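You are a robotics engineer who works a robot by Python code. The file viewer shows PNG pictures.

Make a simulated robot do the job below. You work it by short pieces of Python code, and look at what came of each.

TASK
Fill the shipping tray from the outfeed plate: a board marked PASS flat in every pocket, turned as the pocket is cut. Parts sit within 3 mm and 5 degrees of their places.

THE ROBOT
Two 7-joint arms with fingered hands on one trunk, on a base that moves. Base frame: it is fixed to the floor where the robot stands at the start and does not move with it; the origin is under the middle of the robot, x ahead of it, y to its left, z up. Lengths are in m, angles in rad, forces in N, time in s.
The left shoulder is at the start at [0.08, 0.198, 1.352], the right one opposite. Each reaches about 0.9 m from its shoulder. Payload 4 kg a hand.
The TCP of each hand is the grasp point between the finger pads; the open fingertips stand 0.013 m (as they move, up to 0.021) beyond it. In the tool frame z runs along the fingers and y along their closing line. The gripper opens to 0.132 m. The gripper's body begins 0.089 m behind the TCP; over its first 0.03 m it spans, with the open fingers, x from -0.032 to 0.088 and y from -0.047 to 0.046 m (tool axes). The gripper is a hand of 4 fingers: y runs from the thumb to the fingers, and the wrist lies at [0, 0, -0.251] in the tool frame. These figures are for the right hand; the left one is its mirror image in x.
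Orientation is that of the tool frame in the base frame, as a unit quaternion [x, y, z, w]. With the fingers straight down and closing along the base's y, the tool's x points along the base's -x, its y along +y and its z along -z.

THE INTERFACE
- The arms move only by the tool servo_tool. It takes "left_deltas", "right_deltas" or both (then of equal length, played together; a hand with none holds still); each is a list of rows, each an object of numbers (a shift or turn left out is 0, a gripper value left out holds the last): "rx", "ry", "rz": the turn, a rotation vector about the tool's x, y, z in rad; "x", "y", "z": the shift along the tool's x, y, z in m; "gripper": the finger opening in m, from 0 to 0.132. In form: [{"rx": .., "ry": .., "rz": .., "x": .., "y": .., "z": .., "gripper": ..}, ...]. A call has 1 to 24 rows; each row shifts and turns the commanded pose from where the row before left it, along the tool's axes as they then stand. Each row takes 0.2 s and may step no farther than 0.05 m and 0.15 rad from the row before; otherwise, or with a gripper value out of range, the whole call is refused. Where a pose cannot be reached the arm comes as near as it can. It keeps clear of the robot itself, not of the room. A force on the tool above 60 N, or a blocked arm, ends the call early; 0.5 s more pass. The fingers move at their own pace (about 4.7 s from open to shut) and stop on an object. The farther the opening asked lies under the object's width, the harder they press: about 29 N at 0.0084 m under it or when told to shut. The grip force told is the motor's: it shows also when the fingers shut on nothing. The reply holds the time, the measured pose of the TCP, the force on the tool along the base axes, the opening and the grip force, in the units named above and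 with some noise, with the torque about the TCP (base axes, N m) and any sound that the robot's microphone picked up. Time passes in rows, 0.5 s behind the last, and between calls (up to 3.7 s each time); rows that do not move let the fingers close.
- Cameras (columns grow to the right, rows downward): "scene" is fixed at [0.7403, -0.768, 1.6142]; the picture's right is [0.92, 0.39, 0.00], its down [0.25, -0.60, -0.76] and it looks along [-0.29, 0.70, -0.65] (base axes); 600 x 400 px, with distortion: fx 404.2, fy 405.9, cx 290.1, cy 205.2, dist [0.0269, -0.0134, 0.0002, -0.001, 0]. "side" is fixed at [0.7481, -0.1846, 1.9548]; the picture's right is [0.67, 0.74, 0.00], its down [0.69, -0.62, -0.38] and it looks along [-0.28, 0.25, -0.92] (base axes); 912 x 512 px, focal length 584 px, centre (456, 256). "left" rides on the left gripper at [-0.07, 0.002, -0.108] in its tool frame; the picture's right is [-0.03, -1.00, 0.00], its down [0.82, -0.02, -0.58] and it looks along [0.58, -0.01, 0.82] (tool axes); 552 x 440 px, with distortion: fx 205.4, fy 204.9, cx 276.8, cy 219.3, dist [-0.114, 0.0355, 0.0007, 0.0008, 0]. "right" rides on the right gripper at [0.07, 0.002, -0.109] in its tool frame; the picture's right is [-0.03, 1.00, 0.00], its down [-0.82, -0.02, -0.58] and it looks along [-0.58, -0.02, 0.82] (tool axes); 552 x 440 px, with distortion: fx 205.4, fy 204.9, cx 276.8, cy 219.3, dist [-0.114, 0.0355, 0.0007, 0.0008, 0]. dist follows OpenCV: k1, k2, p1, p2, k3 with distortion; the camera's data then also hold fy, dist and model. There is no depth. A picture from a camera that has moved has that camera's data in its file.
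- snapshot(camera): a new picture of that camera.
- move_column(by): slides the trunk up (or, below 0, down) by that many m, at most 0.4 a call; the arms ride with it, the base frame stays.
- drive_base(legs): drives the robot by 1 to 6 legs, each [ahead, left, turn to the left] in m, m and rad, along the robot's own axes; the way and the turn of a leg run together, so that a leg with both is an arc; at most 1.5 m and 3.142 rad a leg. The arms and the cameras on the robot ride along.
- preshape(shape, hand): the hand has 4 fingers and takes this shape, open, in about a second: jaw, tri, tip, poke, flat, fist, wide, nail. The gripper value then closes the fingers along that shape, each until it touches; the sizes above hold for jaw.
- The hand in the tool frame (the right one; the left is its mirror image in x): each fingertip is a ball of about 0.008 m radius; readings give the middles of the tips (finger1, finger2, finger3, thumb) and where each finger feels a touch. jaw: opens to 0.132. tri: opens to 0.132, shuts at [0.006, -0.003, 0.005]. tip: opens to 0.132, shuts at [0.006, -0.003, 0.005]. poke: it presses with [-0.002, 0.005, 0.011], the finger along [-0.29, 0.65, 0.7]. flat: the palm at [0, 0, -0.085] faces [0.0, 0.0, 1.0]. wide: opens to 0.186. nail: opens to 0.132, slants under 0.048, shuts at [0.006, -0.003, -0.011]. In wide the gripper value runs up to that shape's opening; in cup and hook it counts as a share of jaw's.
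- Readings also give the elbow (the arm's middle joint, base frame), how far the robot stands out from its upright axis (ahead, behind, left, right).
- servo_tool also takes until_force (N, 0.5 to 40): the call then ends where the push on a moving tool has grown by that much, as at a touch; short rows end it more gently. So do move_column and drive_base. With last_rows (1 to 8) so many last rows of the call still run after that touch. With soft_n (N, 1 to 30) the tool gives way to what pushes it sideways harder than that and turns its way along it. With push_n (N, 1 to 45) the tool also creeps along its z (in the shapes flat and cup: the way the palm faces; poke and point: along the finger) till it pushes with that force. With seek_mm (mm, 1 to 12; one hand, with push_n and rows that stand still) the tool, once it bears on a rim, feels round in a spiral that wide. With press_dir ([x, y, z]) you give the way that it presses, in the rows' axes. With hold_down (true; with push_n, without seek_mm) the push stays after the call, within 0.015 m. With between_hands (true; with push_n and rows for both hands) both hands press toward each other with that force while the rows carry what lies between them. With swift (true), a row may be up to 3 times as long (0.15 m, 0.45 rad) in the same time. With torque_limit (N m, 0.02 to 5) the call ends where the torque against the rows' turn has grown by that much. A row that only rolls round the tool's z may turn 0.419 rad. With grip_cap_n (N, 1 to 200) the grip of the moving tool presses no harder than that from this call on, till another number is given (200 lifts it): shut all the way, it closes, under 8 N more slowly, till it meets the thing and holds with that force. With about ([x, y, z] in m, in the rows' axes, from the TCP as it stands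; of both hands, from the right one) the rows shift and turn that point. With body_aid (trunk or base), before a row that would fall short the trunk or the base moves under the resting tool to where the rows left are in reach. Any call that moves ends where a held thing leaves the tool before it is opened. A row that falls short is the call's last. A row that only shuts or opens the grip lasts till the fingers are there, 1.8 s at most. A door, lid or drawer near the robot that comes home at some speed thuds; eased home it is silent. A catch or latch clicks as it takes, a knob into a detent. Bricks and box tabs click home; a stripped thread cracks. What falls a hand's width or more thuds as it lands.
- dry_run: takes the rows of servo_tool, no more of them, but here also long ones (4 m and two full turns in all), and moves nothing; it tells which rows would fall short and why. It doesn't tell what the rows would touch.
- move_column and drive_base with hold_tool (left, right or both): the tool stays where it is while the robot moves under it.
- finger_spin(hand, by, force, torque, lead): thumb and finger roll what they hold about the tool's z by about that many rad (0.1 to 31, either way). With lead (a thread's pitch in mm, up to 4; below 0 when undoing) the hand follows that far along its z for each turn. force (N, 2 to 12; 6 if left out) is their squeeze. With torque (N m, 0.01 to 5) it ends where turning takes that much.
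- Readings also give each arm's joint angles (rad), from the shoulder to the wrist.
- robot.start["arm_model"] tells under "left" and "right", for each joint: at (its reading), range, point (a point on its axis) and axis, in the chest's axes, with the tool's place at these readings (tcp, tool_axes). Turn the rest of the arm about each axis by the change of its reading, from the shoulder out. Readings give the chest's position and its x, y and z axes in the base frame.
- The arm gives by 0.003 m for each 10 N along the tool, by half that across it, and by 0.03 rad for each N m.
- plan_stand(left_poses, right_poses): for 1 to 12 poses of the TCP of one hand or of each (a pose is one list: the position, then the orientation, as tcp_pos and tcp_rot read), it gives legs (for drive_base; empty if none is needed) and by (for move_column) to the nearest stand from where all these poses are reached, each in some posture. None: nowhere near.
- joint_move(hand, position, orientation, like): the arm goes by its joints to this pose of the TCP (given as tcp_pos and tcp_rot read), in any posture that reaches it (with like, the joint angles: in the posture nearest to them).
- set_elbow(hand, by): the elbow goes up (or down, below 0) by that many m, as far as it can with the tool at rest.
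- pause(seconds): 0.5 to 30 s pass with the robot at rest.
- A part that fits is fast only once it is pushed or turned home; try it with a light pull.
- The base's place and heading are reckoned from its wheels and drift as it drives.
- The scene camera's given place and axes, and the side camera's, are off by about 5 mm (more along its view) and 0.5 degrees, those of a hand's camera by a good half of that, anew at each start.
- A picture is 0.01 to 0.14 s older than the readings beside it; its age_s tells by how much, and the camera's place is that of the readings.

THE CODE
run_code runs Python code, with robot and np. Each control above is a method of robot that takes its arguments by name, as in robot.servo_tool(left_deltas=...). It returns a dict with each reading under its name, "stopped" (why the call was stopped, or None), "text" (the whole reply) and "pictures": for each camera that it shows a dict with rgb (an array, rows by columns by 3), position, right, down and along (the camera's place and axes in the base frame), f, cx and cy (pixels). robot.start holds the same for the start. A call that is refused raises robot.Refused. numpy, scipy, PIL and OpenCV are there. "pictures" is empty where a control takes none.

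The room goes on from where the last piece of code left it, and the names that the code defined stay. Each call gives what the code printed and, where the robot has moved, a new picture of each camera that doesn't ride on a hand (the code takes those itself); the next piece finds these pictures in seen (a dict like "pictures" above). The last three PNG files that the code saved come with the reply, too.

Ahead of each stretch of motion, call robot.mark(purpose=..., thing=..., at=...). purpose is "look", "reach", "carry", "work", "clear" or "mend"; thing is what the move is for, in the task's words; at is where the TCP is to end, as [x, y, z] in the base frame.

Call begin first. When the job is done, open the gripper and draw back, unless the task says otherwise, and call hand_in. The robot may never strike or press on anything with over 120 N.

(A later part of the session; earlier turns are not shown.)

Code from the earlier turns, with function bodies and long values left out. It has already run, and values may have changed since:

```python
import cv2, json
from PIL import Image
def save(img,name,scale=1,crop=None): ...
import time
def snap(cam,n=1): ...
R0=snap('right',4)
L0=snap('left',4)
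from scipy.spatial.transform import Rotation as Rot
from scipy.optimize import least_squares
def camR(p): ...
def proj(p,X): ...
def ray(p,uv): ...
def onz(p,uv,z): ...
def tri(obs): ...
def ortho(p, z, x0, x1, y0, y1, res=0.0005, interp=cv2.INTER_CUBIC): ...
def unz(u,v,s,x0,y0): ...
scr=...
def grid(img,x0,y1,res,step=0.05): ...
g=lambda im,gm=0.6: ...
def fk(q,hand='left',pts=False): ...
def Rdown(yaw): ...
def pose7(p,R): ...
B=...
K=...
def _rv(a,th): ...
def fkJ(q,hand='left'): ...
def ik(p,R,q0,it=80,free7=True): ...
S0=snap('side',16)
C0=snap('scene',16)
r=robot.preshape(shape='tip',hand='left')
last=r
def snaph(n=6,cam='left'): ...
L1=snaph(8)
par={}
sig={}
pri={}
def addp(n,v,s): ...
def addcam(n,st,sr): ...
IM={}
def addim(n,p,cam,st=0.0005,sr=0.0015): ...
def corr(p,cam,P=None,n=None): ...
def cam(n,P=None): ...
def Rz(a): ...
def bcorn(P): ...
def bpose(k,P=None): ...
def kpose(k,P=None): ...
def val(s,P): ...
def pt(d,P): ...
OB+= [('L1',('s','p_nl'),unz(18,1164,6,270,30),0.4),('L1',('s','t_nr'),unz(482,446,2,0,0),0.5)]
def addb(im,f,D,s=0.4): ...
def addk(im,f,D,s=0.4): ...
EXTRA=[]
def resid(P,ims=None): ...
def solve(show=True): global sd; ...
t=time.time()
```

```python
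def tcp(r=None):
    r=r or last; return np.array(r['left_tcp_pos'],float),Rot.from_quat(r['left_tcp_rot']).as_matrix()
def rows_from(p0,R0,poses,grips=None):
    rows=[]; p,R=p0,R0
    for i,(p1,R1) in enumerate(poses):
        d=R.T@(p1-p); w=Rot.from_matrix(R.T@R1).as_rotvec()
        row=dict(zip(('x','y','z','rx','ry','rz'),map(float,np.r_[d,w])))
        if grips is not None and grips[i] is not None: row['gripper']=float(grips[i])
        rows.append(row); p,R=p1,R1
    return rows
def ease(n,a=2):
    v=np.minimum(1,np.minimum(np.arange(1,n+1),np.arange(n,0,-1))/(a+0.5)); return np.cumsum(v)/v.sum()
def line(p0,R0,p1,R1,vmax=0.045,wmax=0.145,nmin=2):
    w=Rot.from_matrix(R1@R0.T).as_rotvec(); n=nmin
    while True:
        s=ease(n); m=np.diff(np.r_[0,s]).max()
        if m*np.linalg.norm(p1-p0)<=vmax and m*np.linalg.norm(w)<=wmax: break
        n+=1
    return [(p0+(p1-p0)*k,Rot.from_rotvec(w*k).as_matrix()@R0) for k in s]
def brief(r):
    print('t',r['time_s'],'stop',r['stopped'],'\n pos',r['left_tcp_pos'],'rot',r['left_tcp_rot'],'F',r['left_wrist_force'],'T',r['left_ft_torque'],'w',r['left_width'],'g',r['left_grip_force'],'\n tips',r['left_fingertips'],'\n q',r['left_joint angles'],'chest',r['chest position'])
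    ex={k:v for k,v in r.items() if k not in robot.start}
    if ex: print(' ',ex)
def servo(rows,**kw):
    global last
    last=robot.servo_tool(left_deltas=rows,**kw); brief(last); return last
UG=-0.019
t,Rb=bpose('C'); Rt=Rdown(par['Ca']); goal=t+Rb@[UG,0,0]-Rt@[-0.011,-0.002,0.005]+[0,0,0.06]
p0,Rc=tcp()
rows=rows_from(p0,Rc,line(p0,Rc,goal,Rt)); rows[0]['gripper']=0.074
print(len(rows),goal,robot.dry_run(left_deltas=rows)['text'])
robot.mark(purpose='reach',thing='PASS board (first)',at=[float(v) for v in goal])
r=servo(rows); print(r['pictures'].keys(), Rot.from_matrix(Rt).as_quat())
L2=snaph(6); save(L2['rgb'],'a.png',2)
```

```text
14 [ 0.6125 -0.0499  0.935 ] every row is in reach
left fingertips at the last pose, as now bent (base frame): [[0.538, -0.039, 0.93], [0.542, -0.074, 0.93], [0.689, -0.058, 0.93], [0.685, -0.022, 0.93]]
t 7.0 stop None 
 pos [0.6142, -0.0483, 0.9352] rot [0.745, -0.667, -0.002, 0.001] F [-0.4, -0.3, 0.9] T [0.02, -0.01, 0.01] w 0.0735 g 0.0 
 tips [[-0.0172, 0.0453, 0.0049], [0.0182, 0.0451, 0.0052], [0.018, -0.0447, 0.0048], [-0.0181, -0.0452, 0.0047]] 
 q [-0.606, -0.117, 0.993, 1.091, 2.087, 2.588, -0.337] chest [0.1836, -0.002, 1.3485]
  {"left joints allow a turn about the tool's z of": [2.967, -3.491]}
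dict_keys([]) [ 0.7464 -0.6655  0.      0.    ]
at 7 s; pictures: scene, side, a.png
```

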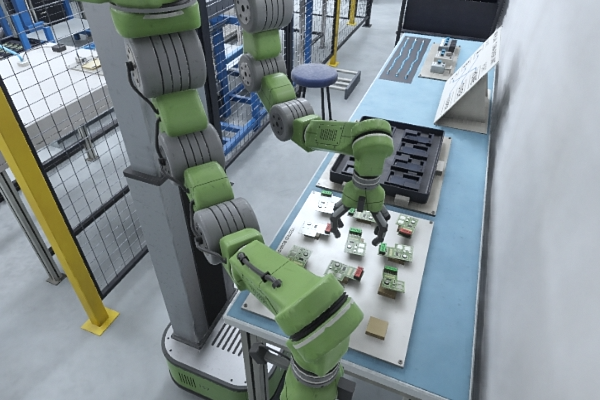

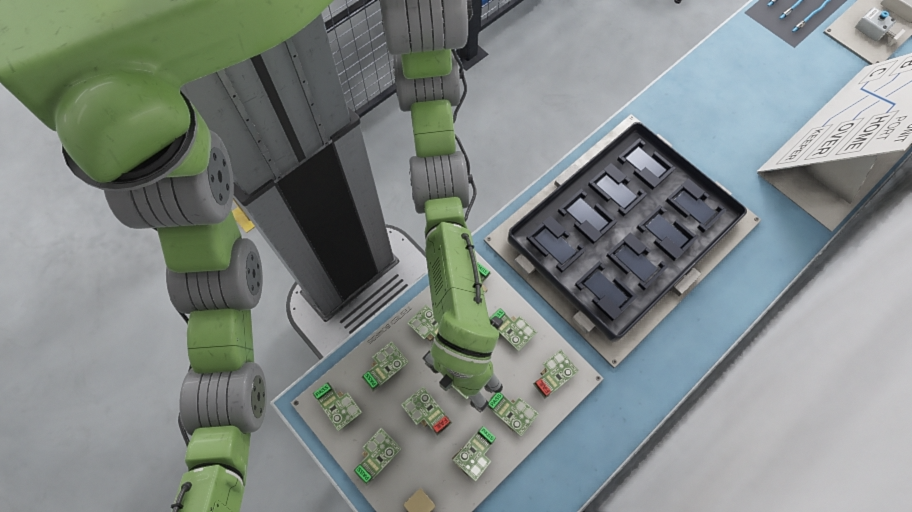

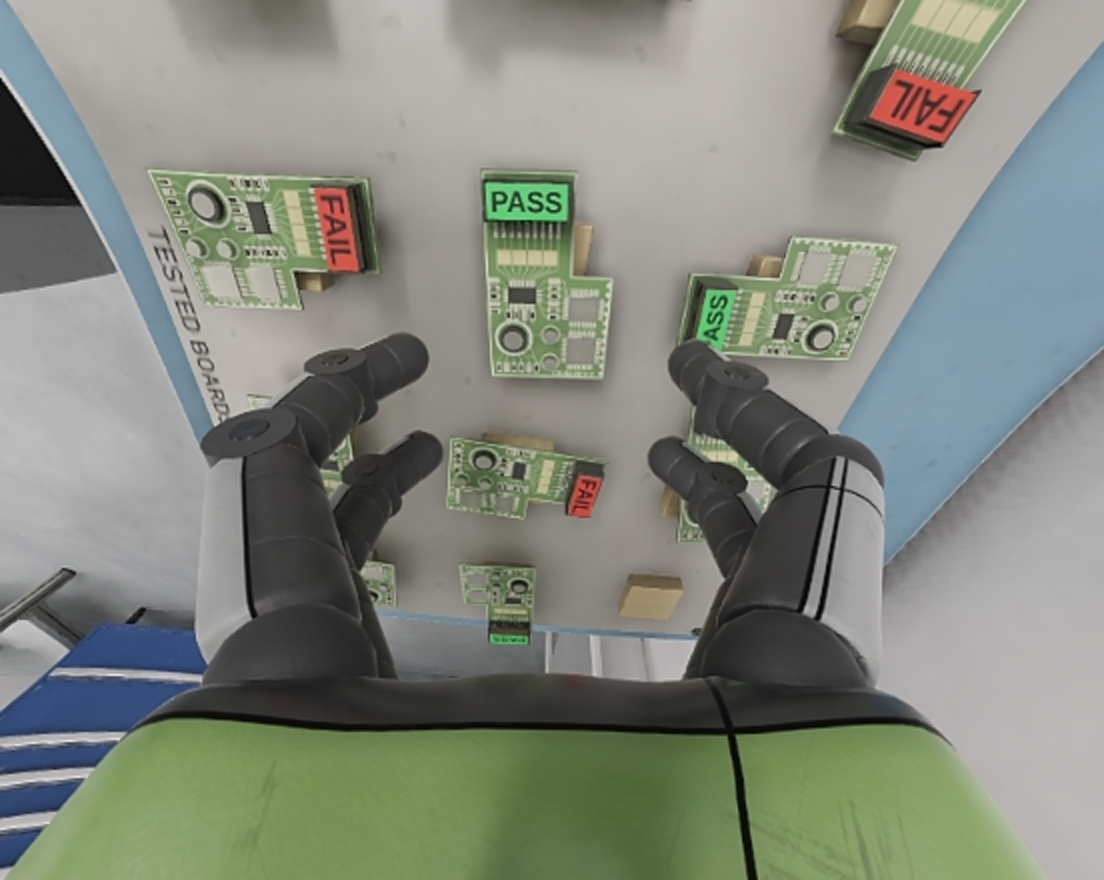

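```python
save(L2['rgb'],'a.png',6,(170,75,460,245))
save(L2['rgb'],'b.png',7,(165,190,390,330))
save(g(L1['rgb']),'c.png',4,(0,0,280,240))
```

```text
at 7 s; pictures: a.png, b.png, c.png
```

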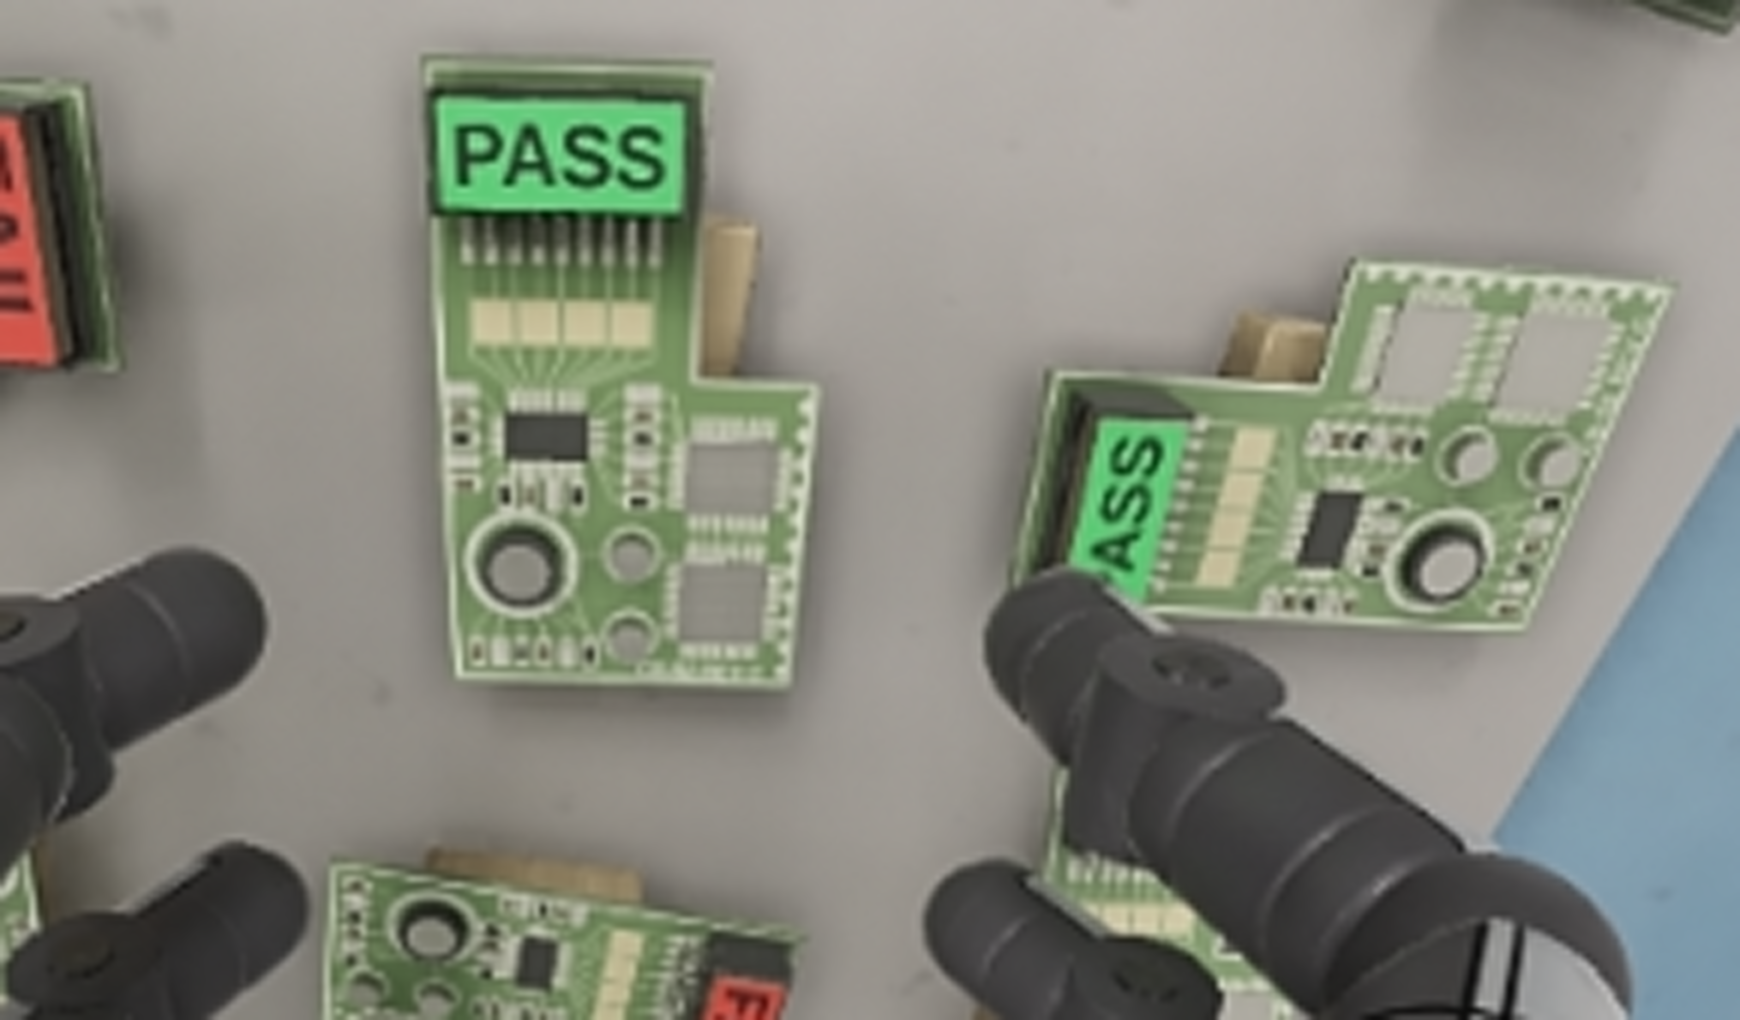

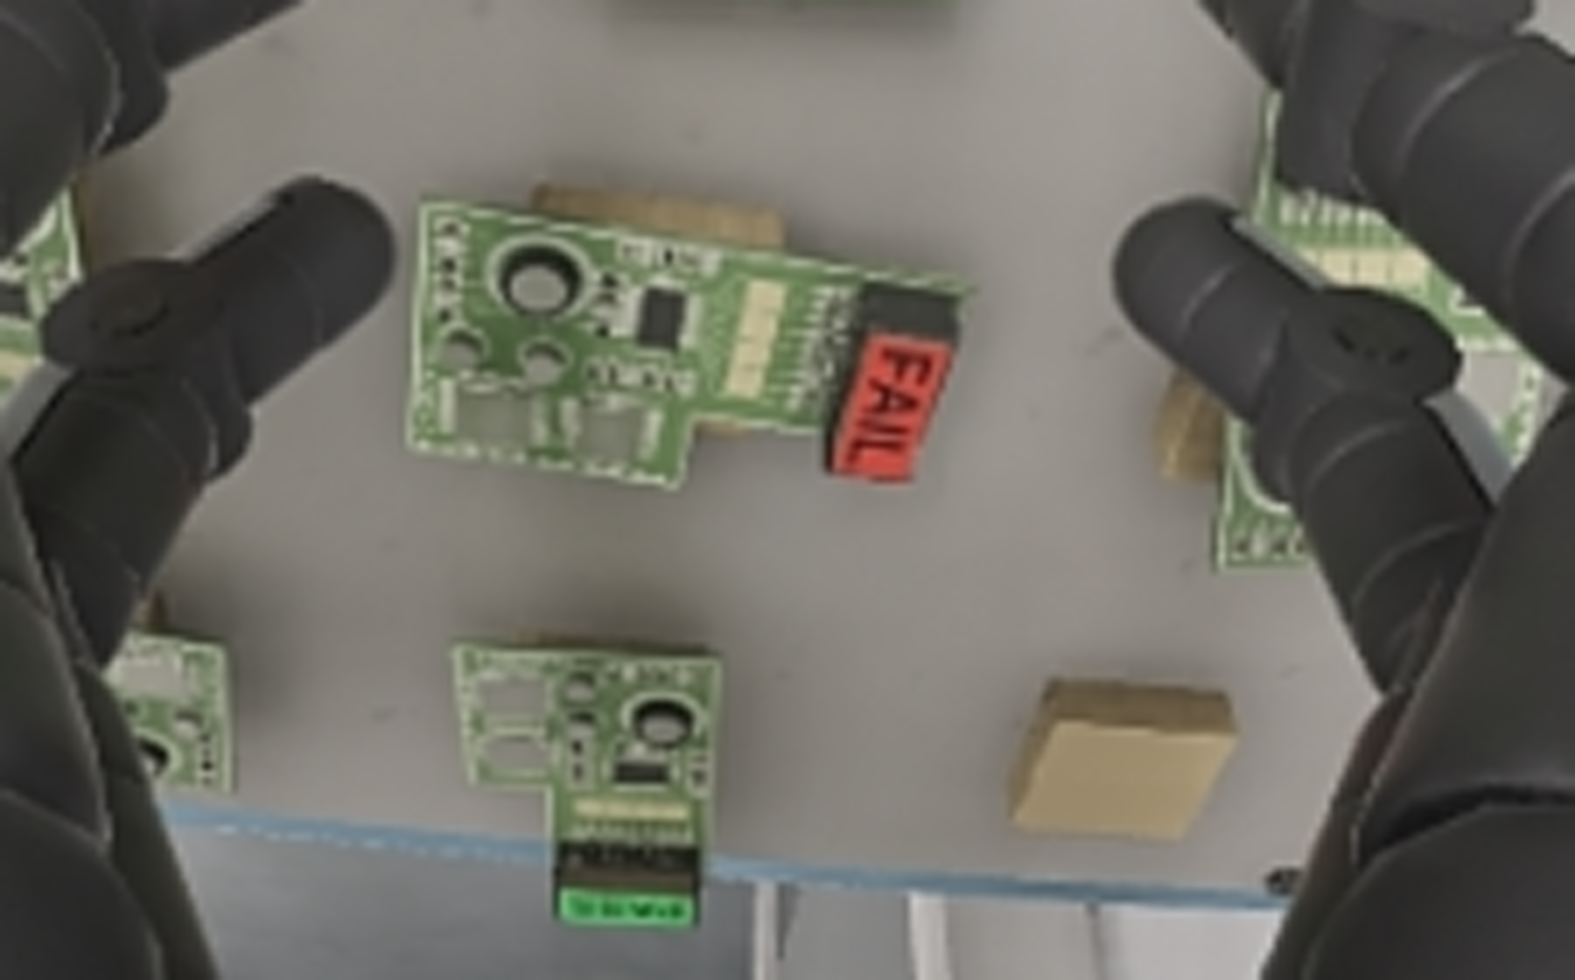

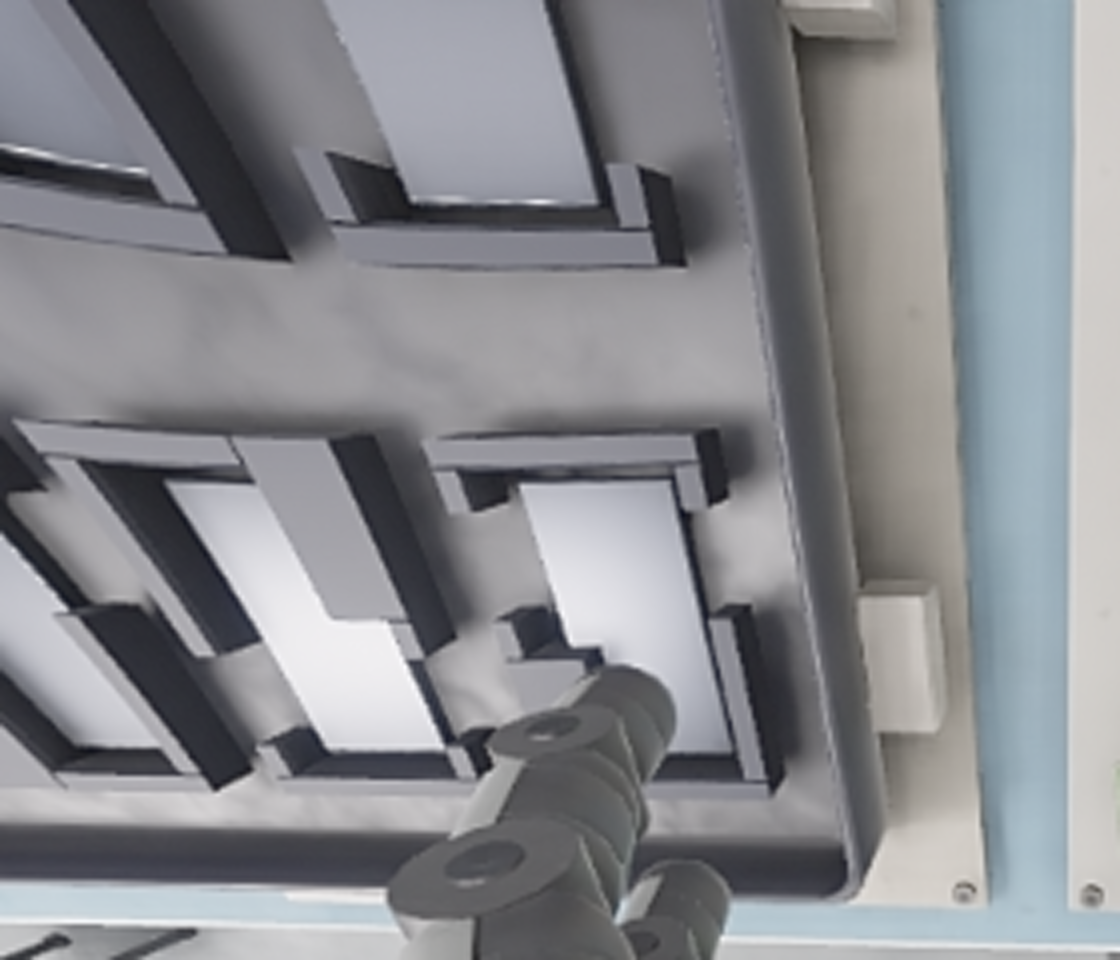

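```python
addim('L2',L2,'left')
addb('L2',lambda u,v:unz(u,v,6,170,75),{'C':{0:(453,685),1:(791,691),2:(823,382),3:(699,378),4:(714,61),5:(420,56)},'D':{0:(1527,633),1:(1679,283),2:(1350,259),3:(1319,381),4:(1046,368)}},0.3)
addb('L2',lambda u,v:unz(u,v,7,165,190),{'H':{0:(722,652),1:(451,645),2:(471,785),3:(550,787)},'G':{1:(226,645),0:(235,793)},'F':{0:(1215,570)}},0.4)
L0['st']=robot.start
for p in (L0,L1,L2):
    t,R=tcp(p['st']); print(R.T@(p['position']-t),(camR(p)@R).ravel())
solve()
# finger silhouettes
from scipy.ndimage import map_coordinates, gaussian_filter
def toolcam(p,P=None):
    t,R=tcp(p['st']); q=corr(p,'left',P); q['position']=R.T@(q['position']-t)
    for k in('right','down','along'): q[k]=R.T@q[k]
    return q
def circ(c,X,r=0.008,n=72):
    d=X-c['position']; D=np.linalg.norm(d); d/=D; a=np.cross(c['down'],d); a/=np.linalg.norm(a); b=np.cross(d,a); th=np.linspace(0,2*np.pi,n,endpoint=False)
    s=r/D; return proj(c,c['position']+d*np.sqrt(1-s*s)+s*(np.outer(np.cos(th),a)+np.outer(np.sin(th),b)))
def overlay(img,polys,name,s,crop,closed=True):
    im=cv2.resize(np.clip(img[crop[1]:crop[3],crop[0]:crop[2]],0,255).astype(np.float32),None,fx=s,fy=s,interpolation=cv2.INTER_CUBIC); im=np.clip(im,0,255).astype(np.uint8)
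    for uv,col in polys:
        q=((np.asarray(uv)-crop[:2]+0.5)*s-0.5)*16; cv2.polylines(im,[np.clip(q,-1e6,1e6).astype(np.int32)],closed,col,1,cv2.LINE_AA,4)
    Image.fromarray(im).save(name)
c=toolcam(L2)
overlay(g(L2['rgb']),[(circ(c,np.array(X)),(255,0,0)) for X in L2['st']['left_fingertips']],'a.png',5,(95,150,450,290))
```

```text
[-0.0682  0.0005 -0.1067] [-0.0245 -0.9997  0.0005  0.8149 -0.0203 -0.5793  0.5791 -0.0138  0.8151]
[-0.0705  0.0018 -0.1074] [-0.0247 -0.9997  0.0004  0.8159 -0.0204 -0.5778  0.5776 -0.0139  0.8162]
[-0.0675  0.0024 -0.1076] [-0.0273 -0.9996  0.0001  0.8156 -0.0223 -0.5782  0.578  -0.0157  0.8159]
rms 0.8570935778477216
L 0.0840(0.4); W 0.0516(0.3); u0 0.0042(0.1); v0 -0.0093(0.1); zb 0.8714(2.7); ao 0.0498(0.3); bo 0.0343(0.2); ai 0.0432(0.3); bi 0.0281(0.2); g0 -0.0330(0.2); g1 -0.0050(0.1); ku 0.0058(0.2); kv -0.0107(0.3); sa 0.0386(0.2); sb 0.0205(0.2); zt 0.8838(2.9); zf 0.8694(2.9); zs 0.8759(2.9); tx 0.6045(1.2); ty 0.4165(1.8); px 0.1341(0.7); py 0.0923(0.5); zscr 0.8565(2.8); tyaw 0.0019(3.1); Ax 0.4904(0.9); Ay 0.0982(0.8); Aa 1.6816(5.3); Bx 0.5989(0.6); By 0.0951(0.6); Ba 3.1783(5.8); Cx 0.6109(0.6); Cy -0.0227(0.7); Ca 1.6851(3.8); Dx 0.7089(0.7); Dy -0.0131(0.7); Da 3.2586(4.5); Ex 0.4916(1.1); Ey -0.1361(1.3); Ea 4.6825(7.5); Fx 0.7229(0.9); Fy -0.1086(1.0); Fa 1.7012(10.6); Gx 0.4878(1.3); Gy -0.2396(1.7); Ga 3.0871(7.6); Hx 0.6040(1.1); Hy -0.2478(1.6); Ha 4.7856(7.0); Fz 0.8718(2.9); Fp 0.3171(13.3); Fr 0.0131(20.5); p_nlx 0.4334(1.2); p_nly 0.1473(1.0); p_nrx 0.4337(1.6); p_nry -0.2957(1.9); p_flx 0.7767(1.0); p_fly 0.1482(1.1); t_nrx 0.4337(1.2); t_nry 0.1932(1.1); t_frx 0.7762(1.1); t_fry 0.1945(1.2); t_flx 0.7756(2.0); t_fly 0.6385(3.1); side_t0 -0.0076(3.7); side_r0 -0.0042(2.8); side_t1 -0.0011(3.2); side_r1 0.0092(3.3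); side_t2 0.0041(4.5); side_r2 0.0034(3.0); scene_t0 -0.0026(3.4); scene_r0 0.0075(3.0); scene_t1 0.0039(3.4); scene_r1 0.0005(3.1); scene_t2 0.0049(4.9); scene_r2 -0.0044(3.1); left_t0 0.0027(0.7); left_r0 -0.0016(1.9); left_t1 -0.0025(1.5); left_r1 0.0034(2.4); left_t2 -0.0007(2.0); left_r2 -0.0011(2.7); right_t0 -0.0003(2.9); right_r0 -0.0030(4.2); right_t1 0.0009(2.5); right_r1 0.0036(4.5); right_t2 -0.0036(2.6); right_r2 -0.0026(4.6)
at 7 s; pictures: a.png
```

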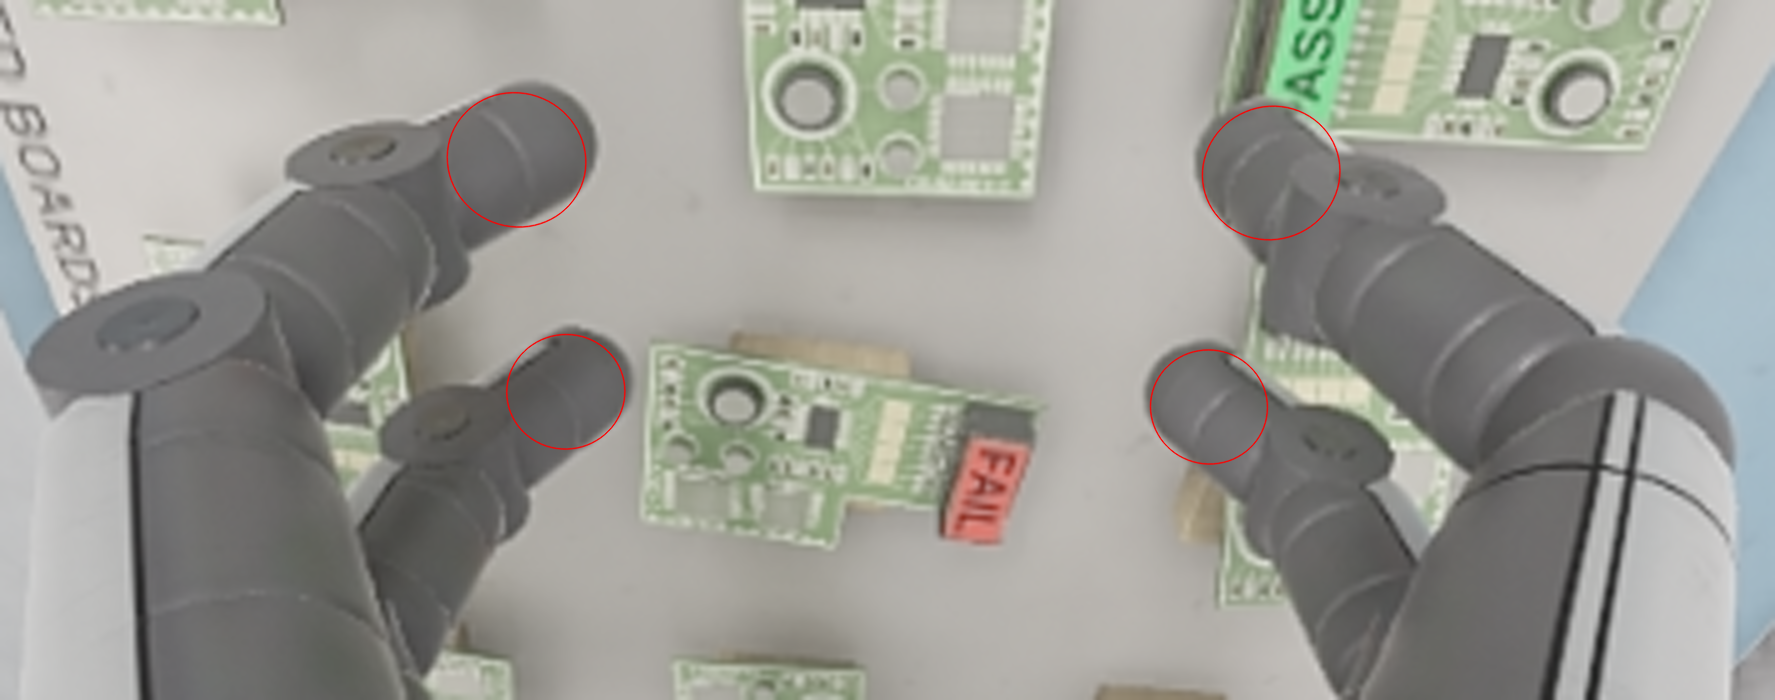

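```python
print(L2['position'],L2['along'],L2['right'])
p=snaph(1); print(p['position'],p['along'],p['right'])
d=robot.dry_run(left_deltas=[{'z':0.0}]); print(d)
last=robot.pause(seconds=0.5); brief(last)
L2b=snaph(6); print(L2b['position'],L2b['along'],L2b['right'])
t,R=tcp(); print(R.T@(L2b['position']-t))
a=cv2.cvtColor(L2['rgb'],cv2.COLOR_RGB2GRAY)[75:200,230:320]; b=cv2.cvtColor(L2b['rgb'],cv2.COLOR_RGB2GRAY)[75:200,230:320]
print(cv2.findTransformECC(a,b,np.eye(2,3,dtype=np.float32),cv2.MOTION_TRANSLATION))
```

```text
[0.6048 0.0184 1.0429] [ 0.0757 -0.5718 -0.8169] [ 0.9905  0.1372 -0.0042]
[0.6048 0.0184 1.0429] [ 0.0757 -0.5718 -0.8169] [ 0.9905  0.1372 -0.0042]
{'stopped': None, 'text': 'every row is in reach\nleft fingertips at the last pose, as now bent (base frame): [[0.567, -0.035, 0.93], [0.571, -0.071, 0.93], [0.66, -0.061, 0.93], [0.656, -0.025, 0.93]]', 'every row is in reach': '', 'left fingertips at the last pose, as now bent (base frame)': [[0.567, -0.035, 0.93], [0.571, -0.071, 0.93], [0.66, -0.061, 0.93], [0.656, -0.025, 0.93]], 'pictures': {}}
t 7.5 stop None 
 pos [0.6142, -0.0482, 0.9351] rot [0.745, -0.667, -0.002, 0.001] F [0.4, -0.7, -0.8] T [0.02, -0.01, 0.02] w 0.0735 g 0.0 
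 tips [[-0.0172, 0.0453, 0.0049], [0.0182, 0.0451, 0.0052], [0.018, -0.0447, 0.0048], [-0.0181, -0.0452, 0.0047]] 
 q [-0.606, -0.117, 0.993, 1.091, 2.087, 2.588, -0.337] chest [0.1836, -0.002, 1.3485]
  {'left_mean force': [0.4, 0.19, -0.15], 'right_mean force': [-0.37, -0.01, -0.13]}
[0.6048 0.0184 1.0428] [ 0.0755 -0.5716 -0.8171] [ 0.9905  0.1371 -0.0044]
[-0.0674  0.0025 -0.1076]
(0.9875916089787357, array([[1.    , 0.    , 0.0848],
       [0.    , 1.    , 0.2103]], dtype=float32))
at 8 s; pictures: scene, side
```

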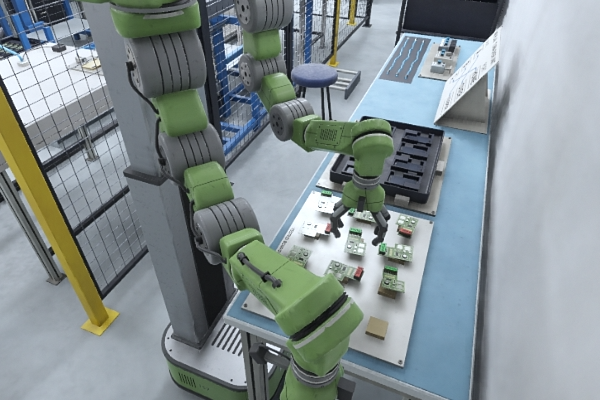

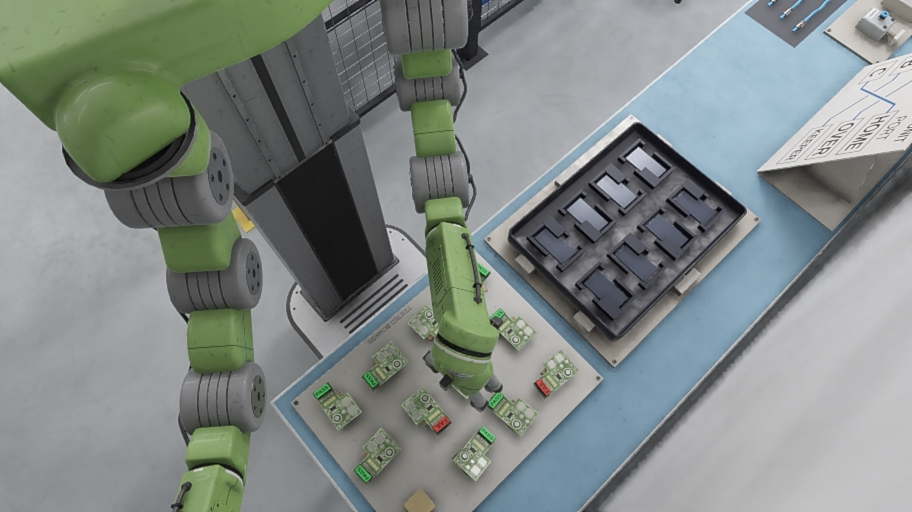

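```python
def gray(p): return cv2.cvtColor(p['rgb'].astype(np.float32),cv2.COLOR_RGB2GRAY)
CT=toolcam(L2)
def tipfit(p,c,X,r0=0.008):
    G=gray(p); X=np.array(X); c0=proj(c,X)
    fd=proj(c,X+np.array([0,-np.sign(X[1])*(0.4 if abs(X[1])<0.06 else 0.0),1])*0.005)-c0; fd/=np.linalg.norm(fd)
    pts=[]
    for e in circ(c,X,n=48):
        n=e-c0; R_=np.linalg.norm(n); n/=R_
        if n@fd<0.05: continue
        s=np.arange(-4,6,0.1); q=e+np.outer(s,n); v=map_coordinates(G,[q[:,1],q[:,0]],order=3); dv=np.gradient(v)*10; i=dv.argmax()
        if dv[i]>18: pts.append(q[i])
    if len(pts)<10: return None
    d=ray(c,pts); D=np.linalg.norm(X-c['position'])
    f=lambda x:(np.arccos(d@ray(c,x[:2])[0])-np.arcsin(x[2]/1000/D))*205
    r=least_squares(f,[*c0,8],loss='soft_l1',f_scale=0.2)
    r2=least_squares(lambda x:f([*x,r0*1000]),c0,loss='soft_l1',f_scale=0.2)
    return r2.x,r.x-[*c0,0],r2.x-c0,len(pts),np.median(np.abs(r.fun))
for p in (L0,L2,L2b):
    for X in p['st']['left_fingertips']: print(X,tipfit(p,CT,X))
def onx(c,uv,x):
    d=ray(c,uv); return c['position']+d*((x-c['position'][0])/d[:,0])[:,None]
print('distal knuckle',onx(CT,[unz(362,148,5,95,150),unz(1368,183,5,95,150)],-0.028),onx(CT,[unz(441,421,5,95,150),unz(1330,442,5,95,150)],0.008))
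print('disc outer edge',onx(CT,[unz(286,163,5,95,150),unz(1446,200,5,95,150)],-0.028))
print('mid knuckle',onx(CT,[unz(150,325,5,95,150),unz(28,360,5,95,150)],-0.030))
print('open distal',onx(CT,[unz(275,364,2,0,0),unz(817,377,2,0,0)],-0.028))
# rim
cS,cL,cC=cam('S0'),cam('L1'),cam('C0')
so=lambda u,v:proj(S0,[0.4+u*0.0004,0.68-v*0.0004,0.87])
for z in (0.89,0.895,0.9,0.905):
    print(z,'y- rim L1',onz(cL,[unz(745,220,4,0,0),unz(800,575,4,0,0)],z)[:,1],'side',onz(cS,[so(400,1125),so(650,1124)],z)[:,1],'y+',onz(cS,[so(400,118)],z)[:,1],'x-',onz(cS,[so(113,600)],z)[:,0],onz(cL,[unz(780,895,4,0,0)],z)[:,0],'x+',onz(cS,[so(860,500)],z)[:,0])
print('floor edges',onz(cS,[so(500,178),so(140,600),so(850,600)],par['zf']),onz(cL,[unz(780,842,4,0,0)],par['zf']))
for k in K: print(k,kpose(k)[0])
```

```text
[-0.0184, 0.0737, 0.0052] (array([155.0012, 179.1983]), array([ 2.3508, -0.2362,  7.8716]), array([ 2.1693, -0.0456]), 24, np.float64(0.1408742959789391))
[0.0175, 0.075, 0.0042] (array([169.9505, 225.6733]), array([ 3.7185, -0.5951,  8.3747]), array([ 4.0854, -1.1547]), 23, np.float64(0.18620358327220174))
[0.0181, -0.0748, 0.0049] (array([374.1231, 229.7974]), array([-2.4566, -1.2454,  8.3981]), array([-2.7911, -1.8668]), 24, np.float64(0.08172759490125868))
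[-0.0179, -0.0734, 0.0052] (array([390.7299, 184.5369]), array([-1.2655, -1.5696,  7.9877]), array([-1.2491, -1.5492]), 23, np.float64(0.1372324550215767))
[-0.0172, 0.0453, 0.0049] (array([200.1712, 178.9907]), array([ 2.9894, -2.8664,  7.5759]), array([ 2.1399, -2.5838]), 23, np.float64(0.0746092606980685))
[0.0182, 0.0451, 0.0052] (array([210.3692, 226.7733]), array([ 2.7895, -1.5588,  7.6398]), array([ 2.5591, -1.0674]), 24, np.float64(0.6277019645110077))
[0.018, -0.0447, 0.0048] (array([335.0051, 229.0973]), array([-1.5912, -2.0613,  7.7219]), array([-1.1766, -1.7813]), 23, np.float64(0.07350247953821482))
[-0.0181, -0.0452, 0.0047] (array([346.9847, 182.5804]), array([-1.8276, -1.7416,  7.8564]), array([-1.5599, -1.6189]), 24, np.float64(0.28339856246509054))
[-0.0172, 0.0453, 0.0049] (array([200.1712, 178.9907]), array([ 2.9894, -2.8664,  7.5759]), array([ 2.1399, -2.5838]), 23, np.float64(0.0746092606980685))
[0.0182, 0.0451, 0.0052] (array([209.6392, 226.4995]), array([ 2.3539, -1.7947,  7.5747]), array([ 1.829 , -1.3412]), 24, np.float64(0.28453573199344057))
[0.018, -0.0447, 0.0048] (array([335.0032, 229.1016]), array([-1.606 , -2.0657,  7.7153]), array([-1.1786, -1.7769]), 23, np.float64(0.10477290610564269))
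[-0.0181, -0.0452, 0.0047] (array([346.9944, 182.2837]), array([-1.3126, -1.8338,  8.1295]), array([-1.5502, -1.9156]), 24, np.float64(0.2299798336004092))
distal knuckle [[-0.028   0.0526 -0.0155]
 [-0.028  -0.0461 -0.0179]] [[ 0.008   0.0534 -0.0141]
 [ 0.008  -0.0532 -0.0143]]
disc outer edge [[-0.028   0.0587 -0.019 ]
 [-0.028  -0.0528 -0.0209]]
mid knuckle [[-0.03    0.0526 -0.0496]
 [-0.03    0.0588 -0.0541]]
open distal [[-0.028   0.0665 -0.0186]
 [-0.028  -0.0672 -0.0181]]
0.89 y- rim L1 [0.221  0.2209] side [0.221 0.221] y+ [0.6157] x- [0.4574] [0.4562] x+ [0.7499]
0.895 y- rim L1 [0.2191 0.2191] side [0.219  0.2191] y+ [0.6119] x- [0.4588] [0.46] x+ [0.7498]
0.9 y- rim L1 [0.2173 0.2173] side [0.2171 0.2171] y+ [0.6081] x- [0.4601] [0.4638] x+ [0.7498]
0.905 y- rim L1 [0.2155 0.2154] side [0.2152 0.2152] y+ [0.6044] x- [0.4615] [0.4676] x+ [0.7498]
floor edges [[0.6071 0.6073 0.8694]
 [0.4627 0.4388 0.8694]
 [0.7458 0.4382 0.8694]] [[0.4627 0.2508 0.8694]]
n1 [0.5377 0.2779 0.    ]
n2 [0.5375 0.3702 0.    ]
n3 [0.5373 0.4626 0.    ]
n4 [0.5372 0.5549 0.    ]
f1 [0.6718 0.2782 0.    ]
f2 [0.6716 0.3705 0.    ]
f3 [0.6714 0.4628 0.    ]
f4 [0.6712 0.5552 0.    ]
at 8 s; pictures: none, as the robot has not moved
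```

```python
TR=0.00025
tu,tv=np.meshgrid(np.arange(-0.046,0.046+1e-9,TR),np.arange(0.030,-0.030-1e-9,-TR))
TP=np.stack([tu,tv,0*tu],-1)
def brect(c,img,t,R):
    uv=proj(c,TP@R.T+t).astype(np.float32); return cv2.remap(img.astype(np.float32),uv[...,0],uv[...,1],cv2.INTER_CUBIC)
BC=np.array([[-.042,.026,0],[-.042,-.026,0],[.0042,-.026,0],[.0042,-.0093,0],[.042,-.0093,0],[.042,.026,0]])
def tuv(X): return np.stack([(X[:,0]+0.046)/TR,(0.030-X[:,1])/TR],-1)
T1=brect(cam('L2'),L2['rgb'],*bpose('C')); T2=brect(cam('L1'),L1['rgb'],*bpose('B')); T3=brect(cam('L2'),L2['rgb'],*bpose('D')); T4=brect(cam('L1'),L1['rgb'],*bpose('C'))
H_,W_=T1.shape[:2]
overlay(np.vstack([np.hstack([T1,T2]),np.hstack([T3,T4])]),[(tuv(BC)+o,(255,0,0)) for o in ([0,0],[W_,0],[0,H_],[W_,H_])],'a.png',2,(0,0,2*W_,2*H_))
```

```text
at 8 s; pictures: a.png
```

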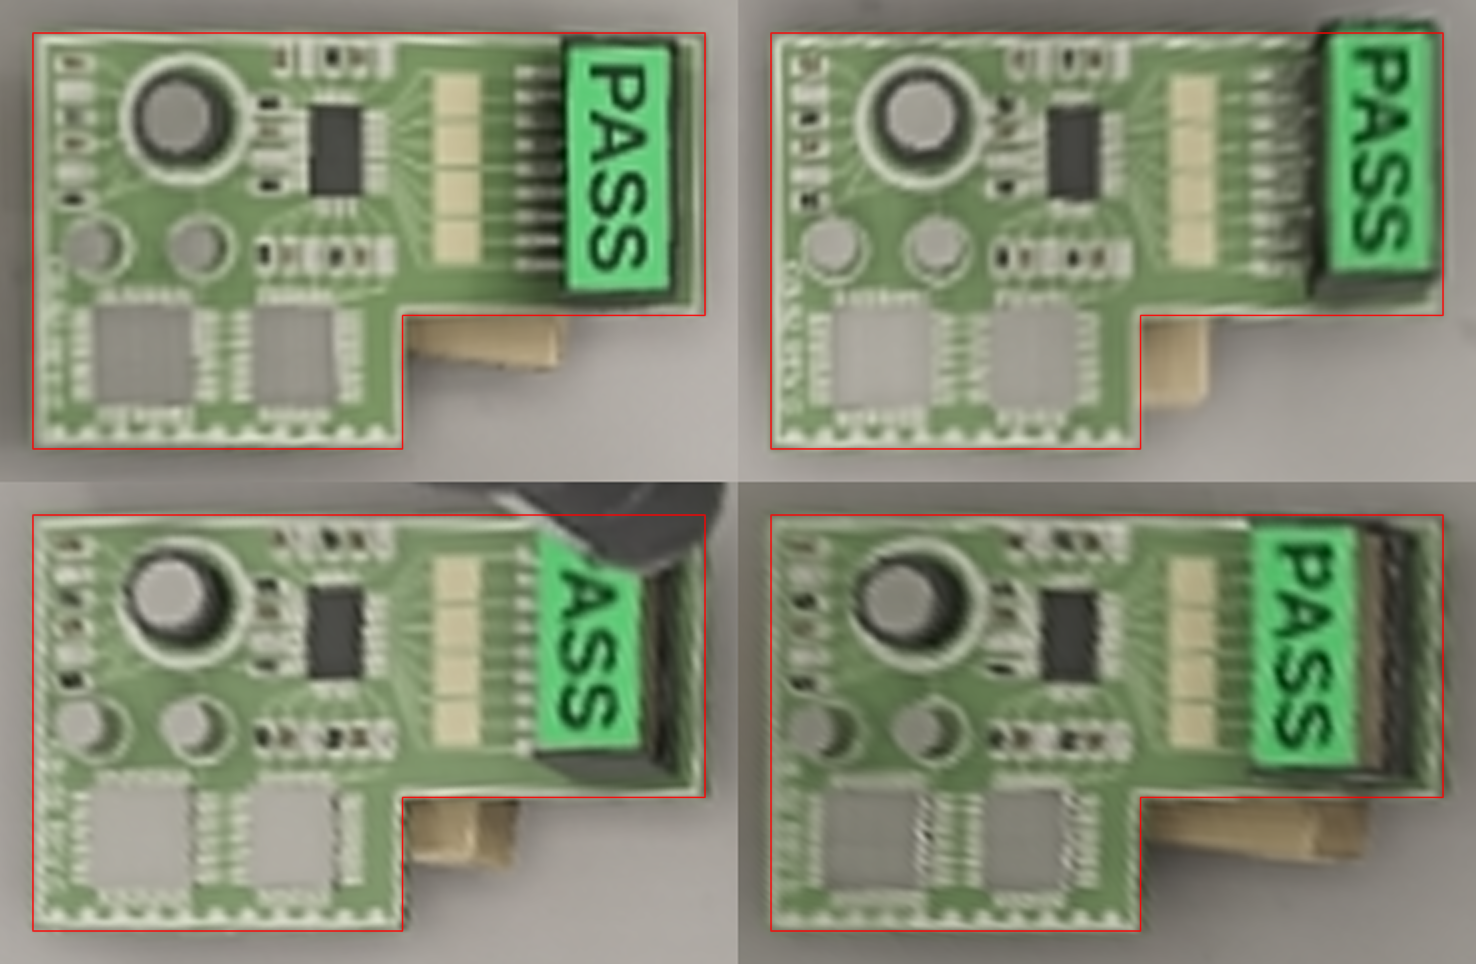

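```python
m=np.zeros(tu.shape,np.uint8); cv2.fillPoly(m,[np.round(tuv(BC)).astype(np.int32)],1); m=cv2.erode(m,np.ones((5,5),np.uint8))>0
m&=tu<0.0165
m&=np.hypot(tu+0.0232,tv-0.0152)>0.0072
for cu,cv_ in((-0.0341,-0.0009),(-0.0212,-0.0009)): m&=np.hypot(tu-cu,tv-cv_)>0.0035
m&=~((np.abs(tu+0.028)<0.0062)&(np.abs(tv+0.0142)<0.0062)); m&=~((np.abs(tu+0.0092)<0.0055)&(np.abs(tv+0.0142)<0.0062))
sub=np.zeros_like(m); sub[::2,::2]=True
BP=TP[m&sub]
lu,lv=np.meshgrid(np.arange(0.0245,0.0386,0.0005),np.arange(-0.007,0.0241,0.0005)); LP=np.stack([lu,lv,0*lu+0.010],-1).reshape(-1,3)
def samp(G,uv): return map_coordinates(G,[uv[:,1],uv[:,0]],order=1,mode='nearest')
def chans(p,s): return gaussian_filter(p['rgb'][...,2]*0.5+p['rgb'][...,0]*0.5,s),gaussian_filter(p['rgb'][...,1],s)
_t,_R=bpose('C'); _c=cam('L2'); TV={}
for s in (0.7,1.5,2.5):
    a,b=chans(L2,s); TV[s]=(samp(a,proj(_c,BP@_R.T+_t)),samp(b,proj(_c,LP@_R.T+_t)))
def nz(v): return (v-v.mean())/(v.std()+1e-6)
def btrack(c,t0,R0,dof=(0,1,5),occ=None,scales=(2.5,1.5,0.7)):
    dof=list(dof); x=np.zeros(6); H,W=c['rgb'].shape[:2]
    def pose(x): return t0+R0@x[:3]/1000,R0@Rot.from_rotvec(x[3:]/40).as_matrix()
    for s in scales:
        G=chans(c,s); t,R=pose(x); ok=[]
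        for Pp in(BP,LP):
            uv=proj(c,Pp@R.T+t); o=(uv[:,0]>2)&(uv[:,0]<W-3)&(uv[:,1]>2)&(uv[:,1]<H-3)
            if occ is not None: o&=samp(occ.astype(np.float32),uv)<0.01
            ok.append(o)
        def F(y):
            x[dof]=y; t,R=pose(x)
            return np.concatenate([nz(samp(G[i],proj(c,Pp[ok[i]]@R.T+t)))-nz(TV[s][i][ok[i]]) for i,Pp in enumerate((BP,LP)) if ok[i].sum()>200])
        def Jf(y):
            return np.stack([(F(y+0.1*e)-F(y-0.1*e))/0.2 for e in np.eye(len(y))],1)
        r=least_squares(F,x[dof].copy(),Jf,loss='soft_l1',f_scale=0.4,max_nfev=40); x[dof]=r.x
    return (*pose(x),1-np.mean(r.fun**2)/2)
def ypr(R): return np.degrees(Rot.from_matrix(R).as_euler('ZYX'))
for n,k in(('L2','C'),('L1','C'),('L1','B'),('L1','A'),('L2','D')):
    for dof in((0,1,5),range(6)):
        t,R,q=btrack(cam(n),*bpose(k),dof=dof); print(n,k,(t-bpose(k)[0])*1000,ypr(bpose(k)[1].T@R),round(q,3))
# tool pose as told by the hand camera
CTp=CT['position']+np.array([0,0.0003,0]); CTR=camR(CT)
def tool_of(c): R=camR(c).T@CTR; return c['position']-R@CTp,R
def intool(p):
    q=dict(p); q['position']=CTp; q['right'],q['down'],q['along']=CTR; return q
print(tool_of(cam('L2')),tcp())
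ZG=0.0066  # board top face, in the tool frame, when gripped
def grasp_rel(typ):  # board pose in the tool frame
    if typ==1: R=np.diag([-1.,1,-1])
    else: R=np.diag([1.,-1,-1])
    return R@[0.0414,0,0]+[0,0,ZG],R
def tool_for(tb,Rb,rel): R=Rb@rel[1].T; return tb-R@rel[0],R
print(tool_for(*bpose('C'),grasp_rel(1)))
```

```text
L2 C [0. 0. 0.] [0. 0. 0.] 1.0
L2 C [0. 0. 0.] [0. 0. 0.] 1.0
L1 C [ 0.3592 -0.5464  0.    ] [0.252 0.    0.   ] 0.92
L1 C [0.375  0.231  1.0079] [ 0.1643 -0.4236  0.0092] 0.922
L1 B [-0.0234  0.2346  0.    ] [0.3031 0.     0.    ] 0.9
L1 B [0.1759 0.8462 2.4016] [ 0.0042 -0.3391 -2.1241] 0.912
L1 A [-0.2463  0.3706  0.    ] [0.5983 0.     0.    ] 0.904
L1 A [0.8206 0.7181 1.926 ] [ 0.5996  0.01   -1.5698] 0.911
L2 D [0.1032 0.083  0.    ] [0.1183 0.     0.    ] 0.835
L2 D [-0.1384  0.1731  0.4144] [ 0.081  -0.1935 -0.1973] 0.835
(array([ 0.6145, -0.0482,  0.9349]), array([[ 0.1095, -0.994 , -0.0048],
       [-0.994 , -0.1095,  0.0011],
       [-0.0017,  0.0046, -1.    ]])) (array([ 0.6142, -0.0482,  0.9351]), array([[ 0.1101, -0.9939, -0.0043],
       [-0.9939, -0.1101,  0.0012],
       [-0.0016,  0.0042, -1.    ]]))
(array([ 0.6156, -0.0638,  0.878 ]), array([[ 0.114 , -0.9935,  0.    ],
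       [-0.9935, -0.114 ,  0.    ],
       [ 0.    ,  0.    , -1.    ]]))
at 8 s; pictures: none, as the robot has not moved
```

```python
def fl(v): return [float(x) for x in v]
nL=[2]
def look(n=4):
    p=snaph(n); nL[0]+=1; name='L%d'%nL[0]; PICS[name]=p; p['name']=name; return corr(p,'left')
PICS={}
def curve(p0,R0,p1,R1,n,lead=0.6):
    # sideways part and turn are done early, the rest straight along z
    w=Rot.from_matrix(R1@R0.T).as_rotvec(); ax=R1[:,2]; d=p1-p0; dz=ax*(ax@d); out=[]
    for k in ease(n):
        a=min(1,k/lead); a=1-(1-a)**2
        out.append((p0+dz*k+(d-dz)*a,Rot.from_rotvec(w*a).as_matrix()@R0))
    return out
p0,R0_=tool_of(cam('L2')); p1,R1=tool_for(*bpose('C'),grasp_rel(1))
rows=rows_from(p0,R0_,curve(p0,R0_,p1,R1,6)); rows[0]['gripper']=0.064
robot.mark(purpose='reach',thing='PASS board (first)',at=fl(p1))
servo(rows)
c=look(); print(tool_of(c)[0],p1)
def dense(Pp,n=8): return np.concatenate([np.linspace(Pp[i],Pp[(i+1)%len(Pp)],n,endpoint=False) for i in range(len(Pp))])
def fingocc(c,r=0.0095):
    ct=intool(c); M=np.zeros(c['rgb'].shape[:2],np.uint8)
    for X in c['st']['left_fingertips']:
        X=np.array(X); s=np.sign(X[1]); y=abs(X[1])
        ch=[(X+[0,0,0.0015],r),(np.array([X[0],s*(0.053+(y-0.045)*0.7),-0.014]),0.013),(np.array([X[0],s*0.055,-0.048]),0.015),(np.array([X[0],s*0.035,-0.09]),0.015)]
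        for (a,ra),(b,rb) in zip(ch[:-1],ch[1:]):
            cv2.fillConvexPoly(M,cv2.convexHull(np.vstack([circ(ct,a,ra),circ(ct,b,rb)]).astype(np.int32)),1)
    M[332:]=1
    return M>0
def inhand(c,typ,dof=range(6),name='a.png',init=None):
    ct=intool(c); t0,R0=grasp_rel(typ); t,R,q=btrack(ct,*(init or (t0,R0)),dof=dof,occ=fingocc(c))
    print('board off nominal (u,v,up) mm',R0.T@(t-t0)*1000,'at pinch',R0.T@(t-t0+(R-R0)@[-0.0234,0,0])*1000,'ypr',ypr(R0.T@R),'ncc',round(q,3))
    if name: overlay(c['rgb'],[(proj(ct,dense(BC)@R.T+t),(255,0,0))],name,3,(60,20,490,340))
    return t,R
rel=inhand(c,1)
```

```text
t 9.0 stop None 
 pos [0.6143, -0.0631, 0.8784] rot [0.749, -0.663, 0.001, -0.003] F [1.2, 0.3, -0.9] T [-0.01, 0.02, -0.04] w 0.0639 g 0.1 
 tips [[-0.0185, 0.0393, 0.0049], [0.0179, 0.0397, 0.0043], [0.0184, -0.0403, 0.0044], [-0.0191, -0.0401, 0.005]] 
 q [-0.635, -0.026, 0.742, 1.143, 2.262, 2.351, -0.12] chest [0.1836, -0.0021, 1.3485]
  {"left joints allow a turn about the tool's z of": [3.142, -3.142]}
[ 0.6151 -0.062   0.8789] [ 0.6156 -0.0638  0.878 ]
board off nominal (u,v,up) mm [-0.1841 -0.1359  0.2591] at pinch [-0.1836 -0.0556  0.378 ] ypr [-0.1968  0.2912  0.1877] ncc 0.944
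at 9 s; pictures: scene, side, a.png
```

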